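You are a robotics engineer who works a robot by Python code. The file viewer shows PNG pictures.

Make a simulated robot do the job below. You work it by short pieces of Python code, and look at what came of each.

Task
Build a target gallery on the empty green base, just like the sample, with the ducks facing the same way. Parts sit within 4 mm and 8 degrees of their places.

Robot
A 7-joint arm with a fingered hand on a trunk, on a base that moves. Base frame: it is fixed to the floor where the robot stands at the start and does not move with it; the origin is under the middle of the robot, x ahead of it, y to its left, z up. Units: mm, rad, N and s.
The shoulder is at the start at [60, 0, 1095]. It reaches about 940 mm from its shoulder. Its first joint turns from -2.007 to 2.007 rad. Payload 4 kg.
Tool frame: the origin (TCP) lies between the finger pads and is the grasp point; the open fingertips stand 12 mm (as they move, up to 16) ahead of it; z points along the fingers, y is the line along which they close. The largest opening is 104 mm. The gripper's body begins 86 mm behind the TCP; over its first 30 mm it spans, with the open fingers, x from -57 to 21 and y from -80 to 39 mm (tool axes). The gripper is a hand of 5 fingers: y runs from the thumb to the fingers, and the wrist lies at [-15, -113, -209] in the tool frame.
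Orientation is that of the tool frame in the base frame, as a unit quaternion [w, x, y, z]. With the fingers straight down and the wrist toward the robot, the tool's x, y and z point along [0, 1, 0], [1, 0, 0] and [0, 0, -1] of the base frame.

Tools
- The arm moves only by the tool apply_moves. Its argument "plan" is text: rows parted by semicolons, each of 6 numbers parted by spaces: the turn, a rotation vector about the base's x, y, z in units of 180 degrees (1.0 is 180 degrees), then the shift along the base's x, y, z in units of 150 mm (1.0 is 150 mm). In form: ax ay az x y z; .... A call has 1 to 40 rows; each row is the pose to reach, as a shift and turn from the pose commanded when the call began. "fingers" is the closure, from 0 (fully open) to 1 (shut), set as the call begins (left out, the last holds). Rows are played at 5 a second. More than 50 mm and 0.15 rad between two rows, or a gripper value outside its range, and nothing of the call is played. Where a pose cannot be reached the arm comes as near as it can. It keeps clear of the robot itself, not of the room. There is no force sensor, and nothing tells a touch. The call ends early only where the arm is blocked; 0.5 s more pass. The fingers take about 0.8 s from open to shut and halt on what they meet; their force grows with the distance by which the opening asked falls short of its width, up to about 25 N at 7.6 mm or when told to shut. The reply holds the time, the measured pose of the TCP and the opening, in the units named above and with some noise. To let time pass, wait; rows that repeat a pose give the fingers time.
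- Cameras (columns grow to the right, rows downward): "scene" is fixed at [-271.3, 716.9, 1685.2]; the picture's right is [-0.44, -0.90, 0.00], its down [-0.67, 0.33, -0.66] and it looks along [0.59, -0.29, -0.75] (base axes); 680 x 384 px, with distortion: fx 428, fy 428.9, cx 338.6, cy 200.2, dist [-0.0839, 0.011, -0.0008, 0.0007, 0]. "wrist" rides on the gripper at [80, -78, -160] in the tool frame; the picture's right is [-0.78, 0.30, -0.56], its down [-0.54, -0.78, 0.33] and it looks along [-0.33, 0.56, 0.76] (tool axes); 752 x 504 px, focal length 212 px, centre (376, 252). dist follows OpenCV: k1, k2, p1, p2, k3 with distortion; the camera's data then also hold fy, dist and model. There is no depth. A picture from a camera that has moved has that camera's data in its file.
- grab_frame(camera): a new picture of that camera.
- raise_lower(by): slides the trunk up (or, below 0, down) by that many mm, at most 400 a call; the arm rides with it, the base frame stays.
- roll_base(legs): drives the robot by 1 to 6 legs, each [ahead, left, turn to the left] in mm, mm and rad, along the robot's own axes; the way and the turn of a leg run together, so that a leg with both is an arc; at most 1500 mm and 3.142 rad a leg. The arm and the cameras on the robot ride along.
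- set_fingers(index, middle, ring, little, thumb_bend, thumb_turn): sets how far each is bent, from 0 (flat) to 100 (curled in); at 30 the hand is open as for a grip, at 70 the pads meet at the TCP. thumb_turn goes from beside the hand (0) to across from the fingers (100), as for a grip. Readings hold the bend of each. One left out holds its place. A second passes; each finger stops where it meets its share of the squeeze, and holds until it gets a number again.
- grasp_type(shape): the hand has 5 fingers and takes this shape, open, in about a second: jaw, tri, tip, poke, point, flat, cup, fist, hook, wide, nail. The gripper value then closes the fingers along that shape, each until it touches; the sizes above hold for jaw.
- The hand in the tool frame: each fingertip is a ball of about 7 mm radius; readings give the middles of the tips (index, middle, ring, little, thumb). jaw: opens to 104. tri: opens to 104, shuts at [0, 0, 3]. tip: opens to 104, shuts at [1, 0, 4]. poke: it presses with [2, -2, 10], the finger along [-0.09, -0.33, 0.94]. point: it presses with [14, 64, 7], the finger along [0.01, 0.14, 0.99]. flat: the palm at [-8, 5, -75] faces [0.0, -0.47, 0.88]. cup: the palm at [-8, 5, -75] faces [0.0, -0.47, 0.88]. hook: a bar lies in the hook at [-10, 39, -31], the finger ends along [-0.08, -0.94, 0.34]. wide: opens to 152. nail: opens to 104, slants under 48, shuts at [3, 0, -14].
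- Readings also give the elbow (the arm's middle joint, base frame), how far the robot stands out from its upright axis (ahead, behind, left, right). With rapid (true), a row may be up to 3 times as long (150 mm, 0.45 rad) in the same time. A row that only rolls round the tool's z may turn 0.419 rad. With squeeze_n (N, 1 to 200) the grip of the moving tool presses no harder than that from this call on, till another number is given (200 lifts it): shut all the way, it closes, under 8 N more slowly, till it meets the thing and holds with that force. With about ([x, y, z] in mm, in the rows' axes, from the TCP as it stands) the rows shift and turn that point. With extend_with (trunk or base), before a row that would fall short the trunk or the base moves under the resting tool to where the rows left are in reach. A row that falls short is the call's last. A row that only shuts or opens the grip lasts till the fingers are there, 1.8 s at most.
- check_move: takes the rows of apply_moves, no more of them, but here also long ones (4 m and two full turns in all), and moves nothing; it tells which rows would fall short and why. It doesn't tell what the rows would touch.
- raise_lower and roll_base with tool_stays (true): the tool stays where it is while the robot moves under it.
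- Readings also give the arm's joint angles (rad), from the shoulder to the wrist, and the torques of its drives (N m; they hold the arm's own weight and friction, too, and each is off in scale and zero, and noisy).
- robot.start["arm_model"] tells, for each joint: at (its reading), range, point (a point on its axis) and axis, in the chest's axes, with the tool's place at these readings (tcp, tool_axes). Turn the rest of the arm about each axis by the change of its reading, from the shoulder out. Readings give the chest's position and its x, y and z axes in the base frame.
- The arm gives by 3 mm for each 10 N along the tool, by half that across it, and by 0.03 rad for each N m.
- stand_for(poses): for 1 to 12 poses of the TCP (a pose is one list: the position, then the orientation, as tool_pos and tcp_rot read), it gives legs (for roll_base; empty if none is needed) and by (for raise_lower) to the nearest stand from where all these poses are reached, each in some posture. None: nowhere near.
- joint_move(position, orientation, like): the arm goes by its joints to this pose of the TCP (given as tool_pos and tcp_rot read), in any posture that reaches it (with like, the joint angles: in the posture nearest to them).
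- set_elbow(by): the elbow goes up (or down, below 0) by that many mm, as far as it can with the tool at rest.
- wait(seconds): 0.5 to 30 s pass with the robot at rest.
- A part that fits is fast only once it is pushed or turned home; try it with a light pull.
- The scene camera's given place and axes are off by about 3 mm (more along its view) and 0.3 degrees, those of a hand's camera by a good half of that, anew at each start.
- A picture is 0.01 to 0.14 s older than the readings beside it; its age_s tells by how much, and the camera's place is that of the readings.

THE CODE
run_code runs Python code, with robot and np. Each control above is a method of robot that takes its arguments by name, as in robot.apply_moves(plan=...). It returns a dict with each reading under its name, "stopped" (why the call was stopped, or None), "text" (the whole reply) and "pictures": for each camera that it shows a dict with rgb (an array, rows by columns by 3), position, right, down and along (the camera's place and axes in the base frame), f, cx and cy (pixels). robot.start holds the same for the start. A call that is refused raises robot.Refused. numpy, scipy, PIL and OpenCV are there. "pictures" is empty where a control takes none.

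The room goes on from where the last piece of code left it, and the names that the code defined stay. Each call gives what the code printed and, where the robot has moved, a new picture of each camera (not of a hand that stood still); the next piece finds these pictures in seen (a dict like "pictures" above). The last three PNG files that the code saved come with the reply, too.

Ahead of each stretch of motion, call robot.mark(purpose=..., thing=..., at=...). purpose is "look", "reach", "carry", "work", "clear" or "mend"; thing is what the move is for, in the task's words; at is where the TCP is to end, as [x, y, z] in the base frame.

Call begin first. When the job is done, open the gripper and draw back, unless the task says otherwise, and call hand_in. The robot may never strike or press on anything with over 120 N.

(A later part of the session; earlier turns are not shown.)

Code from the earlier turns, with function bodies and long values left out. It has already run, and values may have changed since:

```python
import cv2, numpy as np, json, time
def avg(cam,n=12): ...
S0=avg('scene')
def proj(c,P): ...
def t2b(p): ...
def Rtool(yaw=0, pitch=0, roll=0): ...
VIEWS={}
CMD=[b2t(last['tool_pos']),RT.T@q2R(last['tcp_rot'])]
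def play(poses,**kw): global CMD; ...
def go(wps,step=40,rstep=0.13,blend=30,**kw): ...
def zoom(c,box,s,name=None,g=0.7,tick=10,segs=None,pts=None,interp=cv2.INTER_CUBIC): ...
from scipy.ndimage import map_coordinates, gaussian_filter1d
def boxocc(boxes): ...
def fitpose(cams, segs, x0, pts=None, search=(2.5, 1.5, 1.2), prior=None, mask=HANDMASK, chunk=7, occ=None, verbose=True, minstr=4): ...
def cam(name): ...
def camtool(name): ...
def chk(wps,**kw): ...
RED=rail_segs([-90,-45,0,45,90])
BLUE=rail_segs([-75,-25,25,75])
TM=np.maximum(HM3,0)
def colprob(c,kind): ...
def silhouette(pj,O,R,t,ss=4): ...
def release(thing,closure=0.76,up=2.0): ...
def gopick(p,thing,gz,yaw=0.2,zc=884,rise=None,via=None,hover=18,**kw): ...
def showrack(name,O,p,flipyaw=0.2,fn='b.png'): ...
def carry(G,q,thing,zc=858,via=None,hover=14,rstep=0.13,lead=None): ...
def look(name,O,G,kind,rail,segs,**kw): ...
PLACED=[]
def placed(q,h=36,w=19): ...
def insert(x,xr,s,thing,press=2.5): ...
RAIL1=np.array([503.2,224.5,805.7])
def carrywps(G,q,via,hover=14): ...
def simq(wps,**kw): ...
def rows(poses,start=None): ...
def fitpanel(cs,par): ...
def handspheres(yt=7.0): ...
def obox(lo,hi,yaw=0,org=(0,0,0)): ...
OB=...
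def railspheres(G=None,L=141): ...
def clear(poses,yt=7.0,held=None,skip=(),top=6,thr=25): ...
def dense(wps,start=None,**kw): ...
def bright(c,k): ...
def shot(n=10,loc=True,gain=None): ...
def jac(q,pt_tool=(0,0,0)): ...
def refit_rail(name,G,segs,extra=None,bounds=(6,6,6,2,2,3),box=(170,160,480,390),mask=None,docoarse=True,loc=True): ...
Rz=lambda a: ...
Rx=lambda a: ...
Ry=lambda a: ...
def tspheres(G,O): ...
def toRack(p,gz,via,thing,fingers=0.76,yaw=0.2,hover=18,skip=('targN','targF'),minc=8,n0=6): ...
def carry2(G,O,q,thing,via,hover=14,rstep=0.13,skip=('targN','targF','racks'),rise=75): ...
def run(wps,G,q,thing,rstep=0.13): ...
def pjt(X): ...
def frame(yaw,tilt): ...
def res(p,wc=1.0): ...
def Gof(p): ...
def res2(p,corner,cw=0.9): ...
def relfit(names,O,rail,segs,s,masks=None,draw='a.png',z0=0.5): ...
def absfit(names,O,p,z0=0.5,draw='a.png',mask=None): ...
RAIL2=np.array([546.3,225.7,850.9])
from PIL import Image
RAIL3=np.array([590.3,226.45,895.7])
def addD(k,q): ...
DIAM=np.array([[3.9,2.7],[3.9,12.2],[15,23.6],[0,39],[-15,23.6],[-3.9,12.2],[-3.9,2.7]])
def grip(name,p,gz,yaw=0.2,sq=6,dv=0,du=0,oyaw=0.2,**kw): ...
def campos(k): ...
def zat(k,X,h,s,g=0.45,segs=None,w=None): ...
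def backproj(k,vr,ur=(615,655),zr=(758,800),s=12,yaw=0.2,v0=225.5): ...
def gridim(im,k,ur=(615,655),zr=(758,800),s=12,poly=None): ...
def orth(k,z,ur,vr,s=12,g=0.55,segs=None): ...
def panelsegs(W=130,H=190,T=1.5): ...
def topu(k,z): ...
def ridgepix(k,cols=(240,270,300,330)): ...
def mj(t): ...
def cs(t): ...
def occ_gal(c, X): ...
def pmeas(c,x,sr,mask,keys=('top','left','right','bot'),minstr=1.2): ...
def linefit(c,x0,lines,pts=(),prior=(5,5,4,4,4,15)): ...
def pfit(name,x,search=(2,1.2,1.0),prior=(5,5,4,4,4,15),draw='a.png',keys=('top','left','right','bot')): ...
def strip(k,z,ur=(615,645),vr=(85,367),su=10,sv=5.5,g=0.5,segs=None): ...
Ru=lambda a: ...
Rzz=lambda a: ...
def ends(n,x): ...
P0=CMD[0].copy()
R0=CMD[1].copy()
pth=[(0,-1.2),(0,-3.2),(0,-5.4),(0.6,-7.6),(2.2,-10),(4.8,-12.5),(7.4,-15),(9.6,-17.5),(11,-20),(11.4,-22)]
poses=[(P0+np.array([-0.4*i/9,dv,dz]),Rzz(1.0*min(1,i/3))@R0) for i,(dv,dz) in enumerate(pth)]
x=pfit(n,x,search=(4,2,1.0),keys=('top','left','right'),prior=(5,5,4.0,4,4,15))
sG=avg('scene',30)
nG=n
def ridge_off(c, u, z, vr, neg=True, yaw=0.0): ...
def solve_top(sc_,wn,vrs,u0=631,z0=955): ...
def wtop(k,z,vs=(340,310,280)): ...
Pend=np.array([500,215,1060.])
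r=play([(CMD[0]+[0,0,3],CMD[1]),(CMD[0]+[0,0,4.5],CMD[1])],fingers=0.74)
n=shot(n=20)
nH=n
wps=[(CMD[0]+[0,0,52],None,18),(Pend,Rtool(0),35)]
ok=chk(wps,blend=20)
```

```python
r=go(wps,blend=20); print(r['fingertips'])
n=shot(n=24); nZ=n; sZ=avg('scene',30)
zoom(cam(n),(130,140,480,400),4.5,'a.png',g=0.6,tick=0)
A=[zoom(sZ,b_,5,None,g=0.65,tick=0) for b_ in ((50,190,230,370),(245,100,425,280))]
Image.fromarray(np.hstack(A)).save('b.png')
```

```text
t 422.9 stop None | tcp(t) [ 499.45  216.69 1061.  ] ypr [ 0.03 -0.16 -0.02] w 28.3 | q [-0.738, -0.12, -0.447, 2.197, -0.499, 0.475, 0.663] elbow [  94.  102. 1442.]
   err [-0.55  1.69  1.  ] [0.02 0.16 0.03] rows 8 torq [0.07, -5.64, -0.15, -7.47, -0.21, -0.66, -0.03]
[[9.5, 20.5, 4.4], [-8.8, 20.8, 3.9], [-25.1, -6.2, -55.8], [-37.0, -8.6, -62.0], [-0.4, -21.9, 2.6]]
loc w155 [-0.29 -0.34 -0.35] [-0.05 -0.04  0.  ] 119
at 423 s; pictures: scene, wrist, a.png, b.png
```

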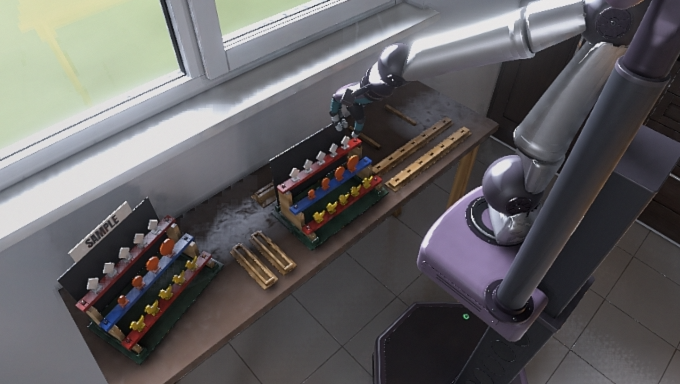

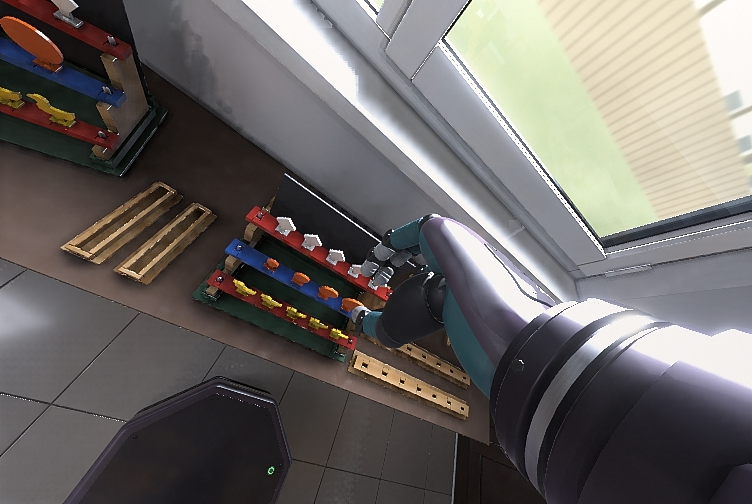

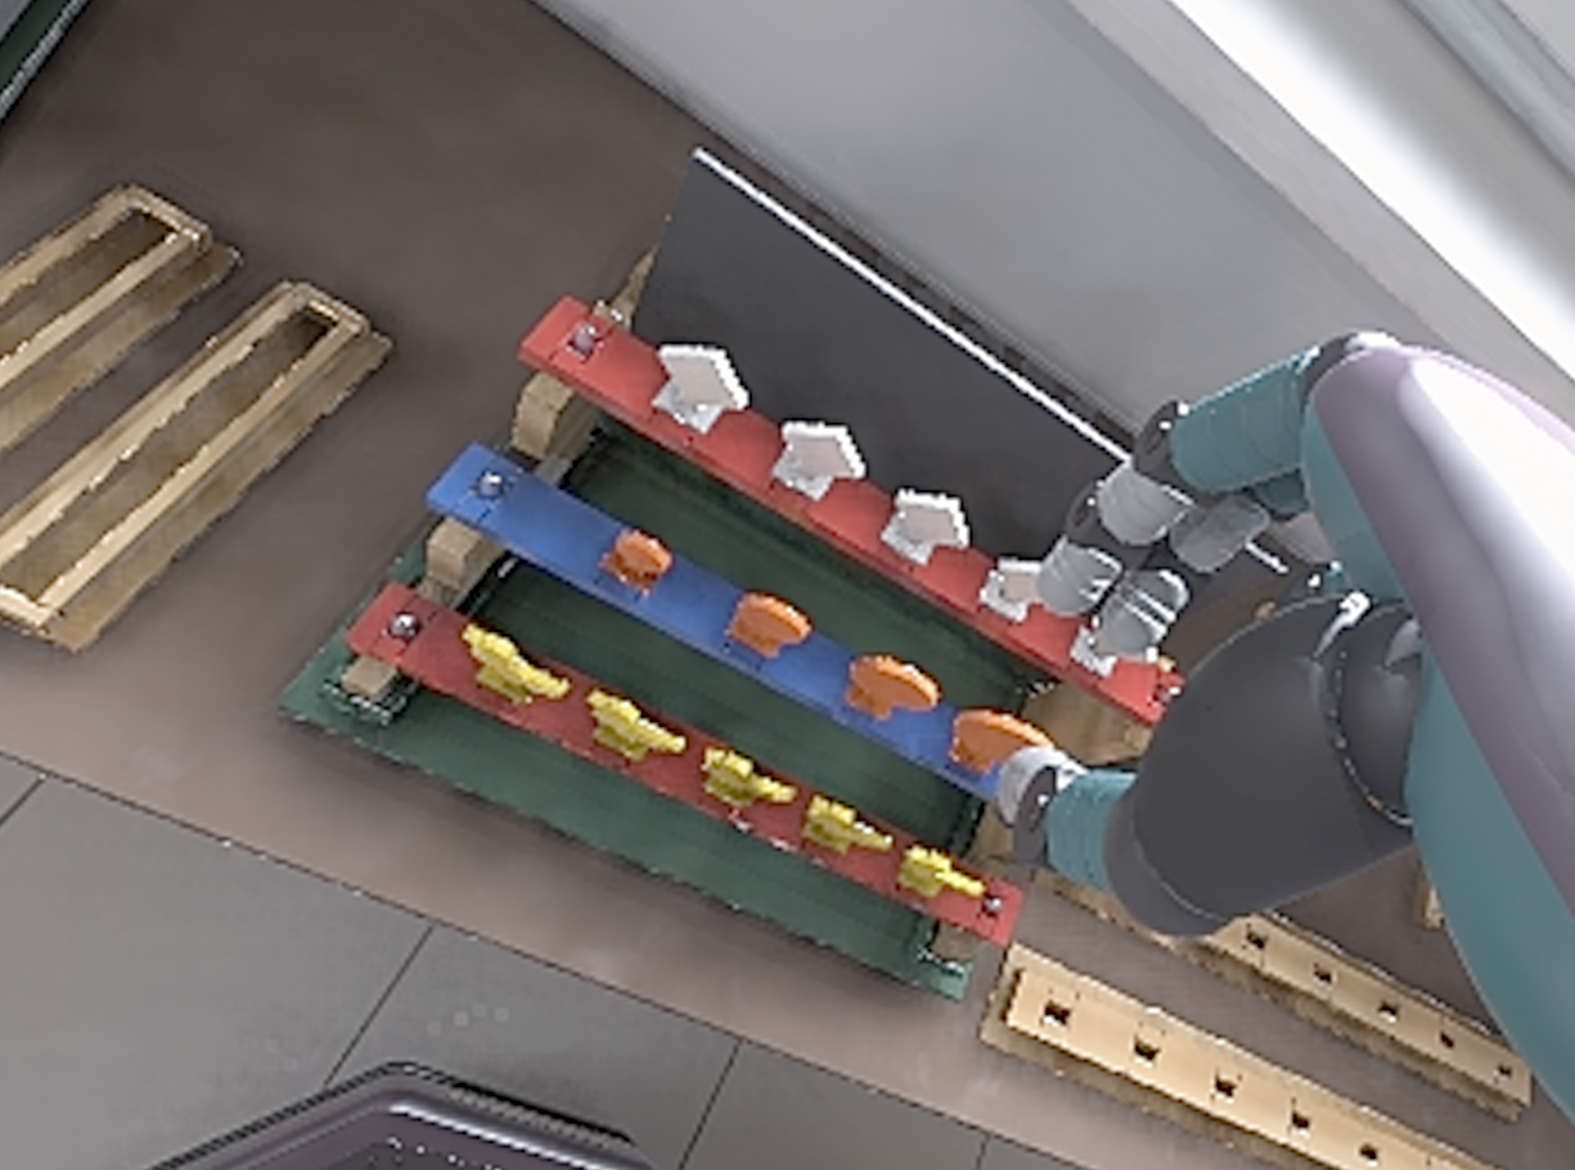

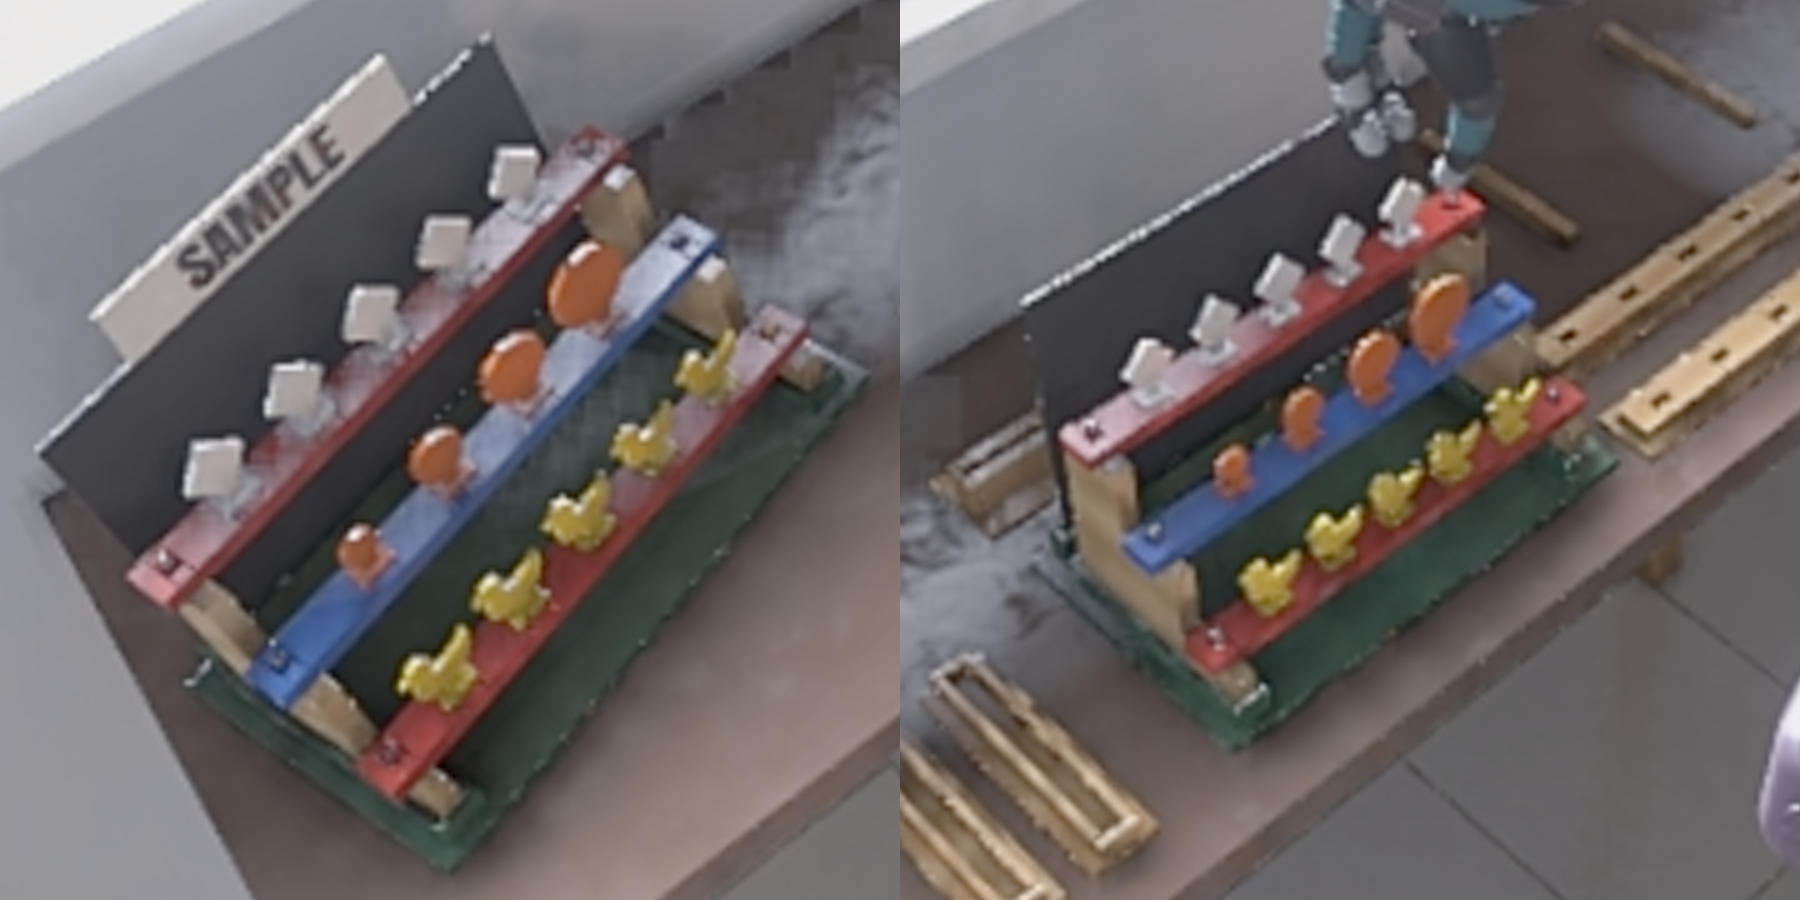

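```python
xa=pfit(nH,np.array([636,226,956.4,0,1.4,0.2]),search=(3,1.5,1.0),keys=('top','left','right'),prior=(5,5,0.5,1,4,15),draw=None)
xb=pfit(nZ,np.array([636,226,956.4,0,1.4,0.2]),search=(2,1.0),keys=('top','left'),prior=(5,5,0.5,0.3,2,1),draw=None)
def wtop2(k,z,vs=(340,310,280)):
    c=cam(k); out=[]
    for v in vs:
        us=np.arange(620,652,0.1); pr=0
        for dv in np.arange(-12,12.1,1):
            uv=proj(c,t2b(np.stack([us,np.full_like(us,v+dv),np.full_like(us,z)],-1))).astype(np.float32)
            pr=pr+cv2.remap(c['f32'].astype(np.float32).mean(2),uv[None,:,0],uv[None,:,1],cv2.INTER_CUBIC)[0]
        out.append(float(round(us[gaussian_filter1d(pr,3,order=1).argmax()],1)))
    return out
for z in (954,956.4,959): print(z,wtop2(nH,z),wtop2(nZ,z))
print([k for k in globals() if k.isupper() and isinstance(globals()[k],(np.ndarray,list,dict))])
for nm,rail,sg in (('top',RAIL3,RED),('blue',RAIL2,BLUE if 'BLUE' in globals() else None),('low',RAIL1,RED)):
    for k in ('w138',nH,nZ):
        print(nm,k,end=' '); fitpose([cam(k)],sg,np.r_[rail,0,0,0.2],search=(2,1.2,1.0),prior=[2,2,0.15,0.1,0.3,0.3],minstr=2.5,mask=TM,occ=boxocc(PLACED))
for s_ in (90,45,0,-45,-90):
    print('diamond',s_,end=' '); relfit(['w139','w142','w146','w149',nH,nZ] if s_>-45 else ['w139','w142','w146','w149',nH,'w138'],DIAM,RAIL3,RED,s_,draw=None)
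```

```text
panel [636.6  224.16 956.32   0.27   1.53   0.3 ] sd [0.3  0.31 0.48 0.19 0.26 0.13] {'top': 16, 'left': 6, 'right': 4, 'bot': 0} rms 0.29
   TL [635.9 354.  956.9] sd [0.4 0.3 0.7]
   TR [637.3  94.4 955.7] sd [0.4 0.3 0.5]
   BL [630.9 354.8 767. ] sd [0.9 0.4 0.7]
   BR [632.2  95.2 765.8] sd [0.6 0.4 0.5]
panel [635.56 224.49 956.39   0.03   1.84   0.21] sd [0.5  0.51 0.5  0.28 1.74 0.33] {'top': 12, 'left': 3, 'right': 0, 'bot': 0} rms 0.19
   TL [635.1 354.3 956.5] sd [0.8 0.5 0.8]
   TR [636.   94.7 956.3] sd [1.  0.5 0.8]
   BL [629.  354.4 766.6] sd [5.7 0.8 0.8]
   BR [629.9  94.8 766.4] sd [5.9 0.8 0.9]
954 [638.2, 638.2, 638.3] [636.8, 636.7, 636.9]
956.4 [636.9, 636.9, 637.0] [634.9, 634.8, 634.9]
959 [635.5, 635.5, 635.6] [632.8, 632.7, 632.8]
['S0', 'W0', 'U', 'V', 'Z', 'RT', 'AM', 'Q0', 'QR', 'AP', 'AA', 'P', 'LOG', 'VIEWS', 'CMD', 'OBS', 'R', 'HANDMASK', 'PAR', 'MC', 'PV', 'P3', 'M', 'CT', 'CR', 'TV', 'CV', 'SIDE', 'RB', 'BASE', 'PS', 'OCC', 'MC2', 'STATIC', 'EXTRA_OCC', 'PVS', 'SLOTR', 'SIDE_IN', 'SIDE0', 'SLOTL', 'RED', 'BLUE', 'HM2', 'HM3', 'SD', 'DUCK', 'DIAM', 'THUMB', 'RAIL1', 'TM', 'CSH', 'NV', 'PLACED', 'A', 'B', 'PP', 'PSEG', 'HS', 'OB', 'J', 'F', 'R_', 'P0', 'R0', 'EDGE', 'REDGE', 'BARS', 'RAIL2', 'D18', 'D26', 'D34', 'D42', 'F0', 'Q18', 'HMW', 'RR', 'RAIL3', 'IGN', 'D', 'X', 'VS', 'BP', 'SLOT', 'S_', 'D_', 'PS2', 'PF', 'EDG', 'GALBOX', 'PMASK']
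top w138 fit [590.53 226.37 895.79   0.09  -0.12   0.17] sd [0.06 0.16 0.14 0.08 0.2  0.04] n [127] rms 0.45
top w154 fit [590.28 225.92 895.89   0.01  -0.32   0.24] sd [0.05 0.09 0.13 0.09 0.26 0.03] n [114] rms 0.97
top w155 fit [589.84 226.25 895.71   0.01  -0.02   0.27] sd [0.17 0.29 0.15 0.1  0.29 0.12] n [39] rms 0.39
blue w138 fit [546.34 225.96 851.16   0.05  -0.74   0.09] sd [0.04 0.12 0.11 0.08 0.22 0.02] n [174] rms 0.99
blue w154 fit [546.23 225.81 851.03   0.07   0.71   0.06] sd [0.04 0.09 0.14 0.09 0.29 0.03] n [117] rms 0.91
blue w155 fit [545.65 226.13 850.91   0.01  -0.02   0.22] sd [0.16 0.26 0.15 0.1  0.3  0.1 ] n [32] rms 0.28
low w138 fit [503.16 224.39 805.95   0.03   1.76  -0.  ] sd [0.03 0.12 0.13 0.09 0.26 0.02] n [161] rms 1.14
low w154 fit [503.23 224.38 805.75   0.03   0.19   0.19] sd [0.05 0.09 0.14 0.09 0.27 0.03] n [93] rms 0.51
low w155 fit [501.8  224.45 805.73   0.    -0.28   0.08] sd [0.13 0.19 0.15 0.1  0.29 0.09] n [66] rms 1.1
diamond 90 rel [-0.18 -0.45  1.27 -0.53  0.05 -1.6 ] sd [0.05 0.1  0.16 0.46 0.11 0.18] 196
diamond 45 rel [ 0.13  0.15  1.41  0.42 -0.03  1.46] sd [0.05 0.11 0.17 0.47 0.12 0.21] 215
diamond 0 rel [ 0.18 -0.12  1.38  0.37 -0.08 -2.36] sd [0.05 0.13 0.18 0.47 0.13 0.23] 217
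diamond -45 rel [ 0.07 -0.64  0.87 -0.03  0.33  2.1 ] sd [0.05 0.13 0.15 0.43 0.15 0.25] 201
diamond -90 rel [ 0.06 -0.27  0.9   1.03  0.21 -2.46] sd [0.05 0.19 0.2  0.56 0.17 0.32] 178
at 423 s; pictures: none, as the robot has not moved
```

```python
Pend=np.array([470,170,1085.]); wps=[(Pend,None,25)]
clear(dense(wps),59,thr=60)
if chk(wps):
    robot.mark(purpose='clear',thing='target gallery',at=t2b(Pend).tolist())
    r=go(wps,fingers=0.0); print(r['fingertips'])
    n=shot(n=20); sZ2=avg('scene',24)
    print(wtop2(n,956.4))
    A=[zoom(c_,(40,60,520,384),2,None,g=0.7,tick=0) for c_ in (S0,sZ2)]
    Image.fromarray(np.hstack(A)).save('a.png')
```

```text
t 424.9 stop None | tcp(t) [ 469.46  168.92 1084.4 ] ypr [ 0.03 -0.32 -0.05] w 96.1 | q [-0.642, -0.309, -0.45, 2.248, -0.449, 0.574, 0.48] elbow [  43.   67. 1428.]
   err [-0.54 -1.08 -0.6 ] [0.05 0.32 0.03] rows 3 torq [0.23, -1.82, 0.14, -7.56, -0.16, -0.89, -0.04]
[[8.9, 58.5, 2.8], [-9.8, 59.4, 3.7], [-25.1, -6.2, -55.8], [-37.0, -8.6, -62.0], [-0.4, -59.4, 0.6]]
loc w156 [-0.9  -0.09 -0.34] [-0.08 -0.05  0.03] 136
[634.7, 634.7, 634.7]
at 430 s; pictures: scene, wrist, a.png
```

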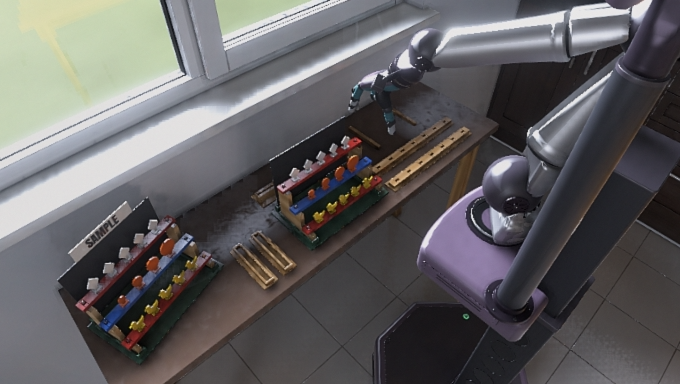

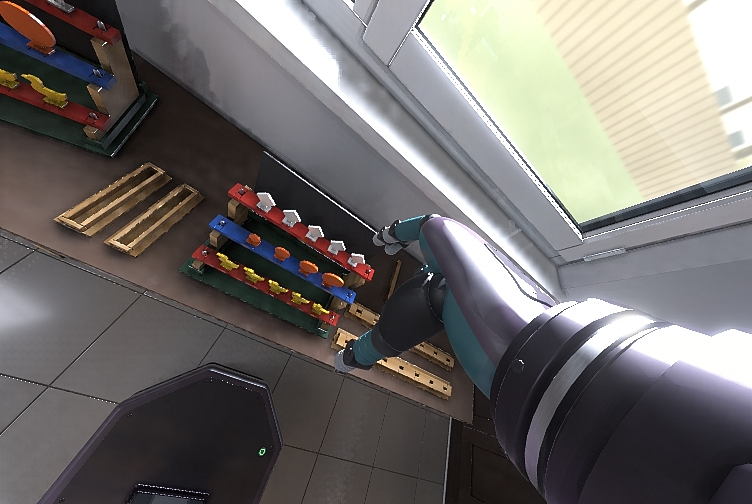

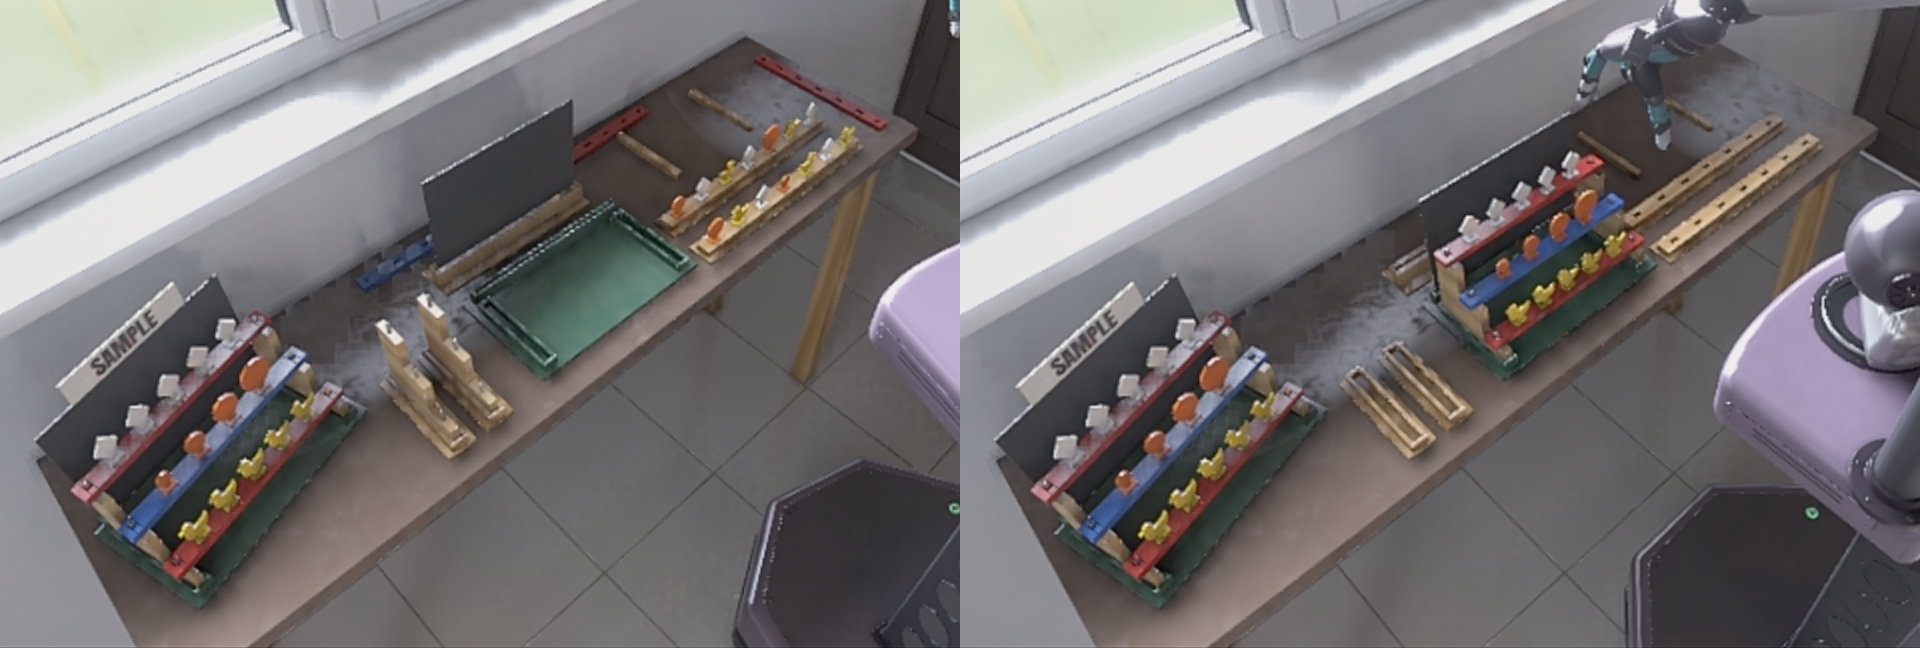

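```python
n_a=n; n_b=shot(n=12); s_b=avg('scene',12)
d=np.abs(cv2.GaussianBlur(VIEWS[n_a]['f32']-VIEWS[n_b]['f32'],(0,0),1)).max(2); print('wrist diff',d.max(),np.unravel_index(d.argmax(),d.shape),d[150:340,180:375].max())
d2=np.abs(cv2.GaussianBlur(sZ2['f32']-s_b['f32'],(0,0),1)).max(2); print('scene diff',d2.max(),np.unravel_index(d2.argmax(),d2.shape),d2[110:255,265:395].max())
print(wtop2(n_b,956.4))
zoom(cam(n_b),(165,135,395,350),6,'a.png',g=0.6,tick=0)
```

```text
loc w157 [-0.71 -0.17 -0.34] [-0.07 -0.06  0.02] 135
wrist diff 68.84267 (np.int64(233), np.int64(252)) 68.84267
scene diff 2.396956 (np.int64(123), np.int64(387)) 2.396956
[634.9, 634.9, 634.8]
at 435 s; pictures: a.png
```

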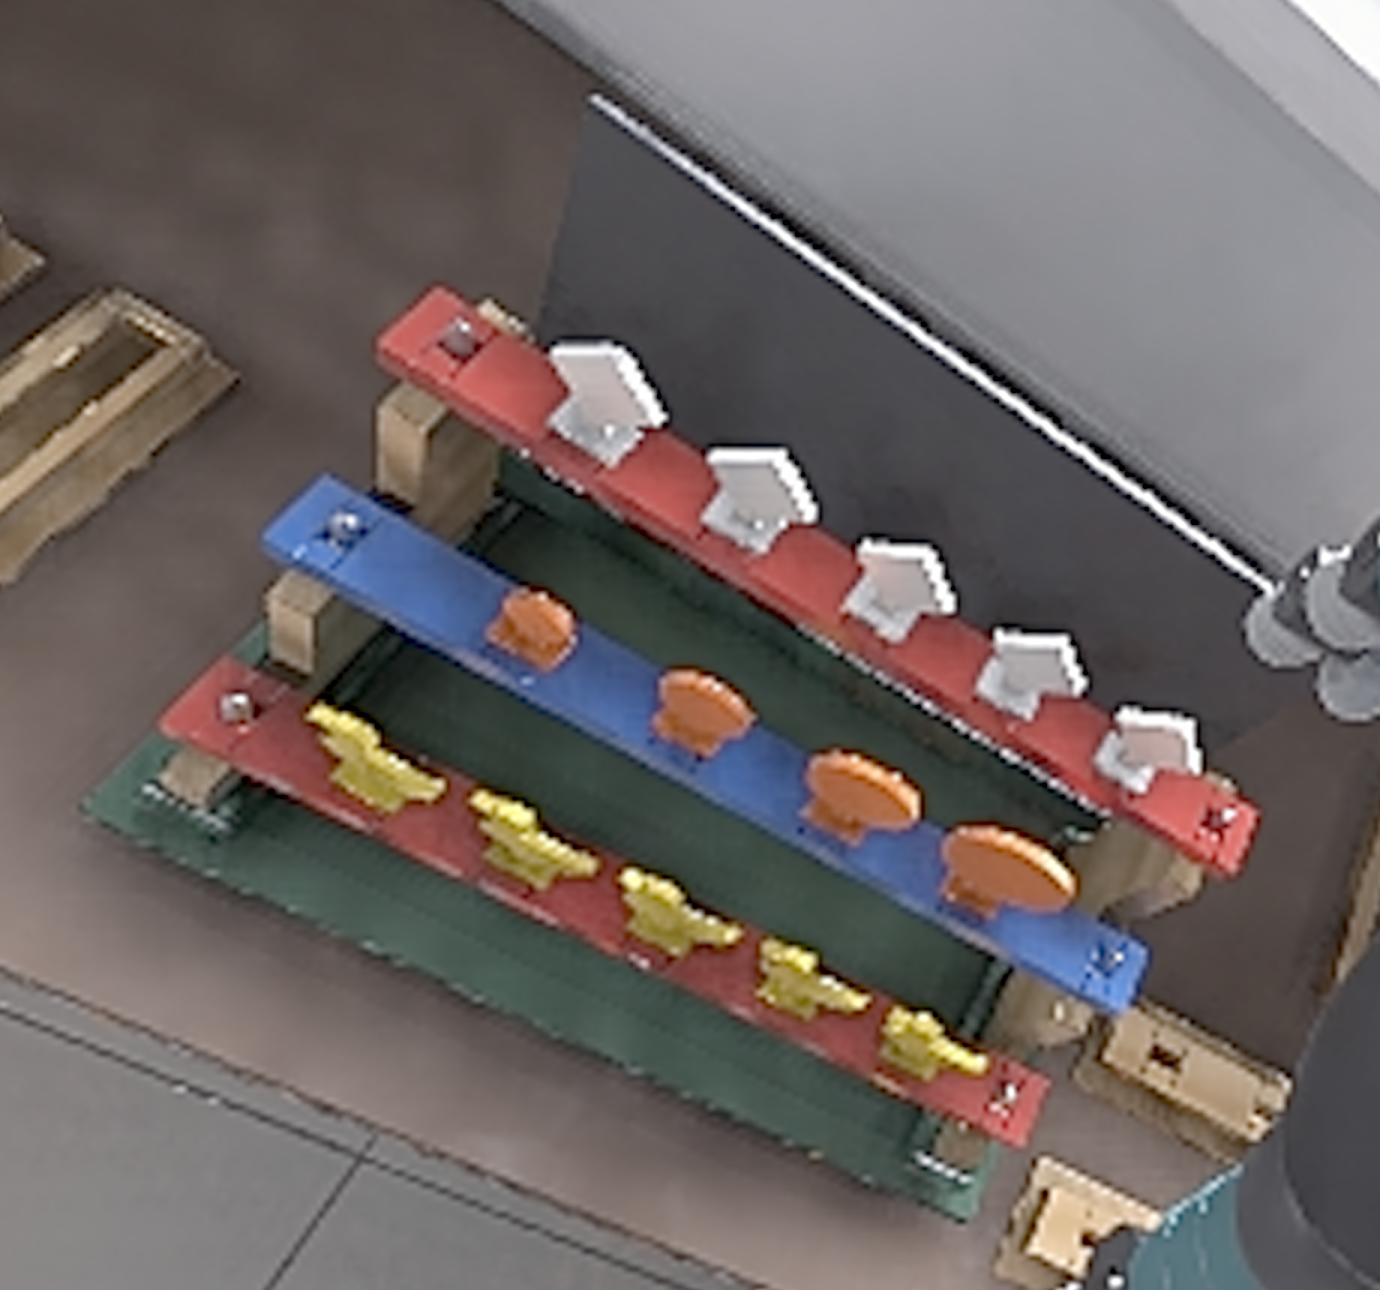

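Request:
hand_in()

```text
Handed in.
```

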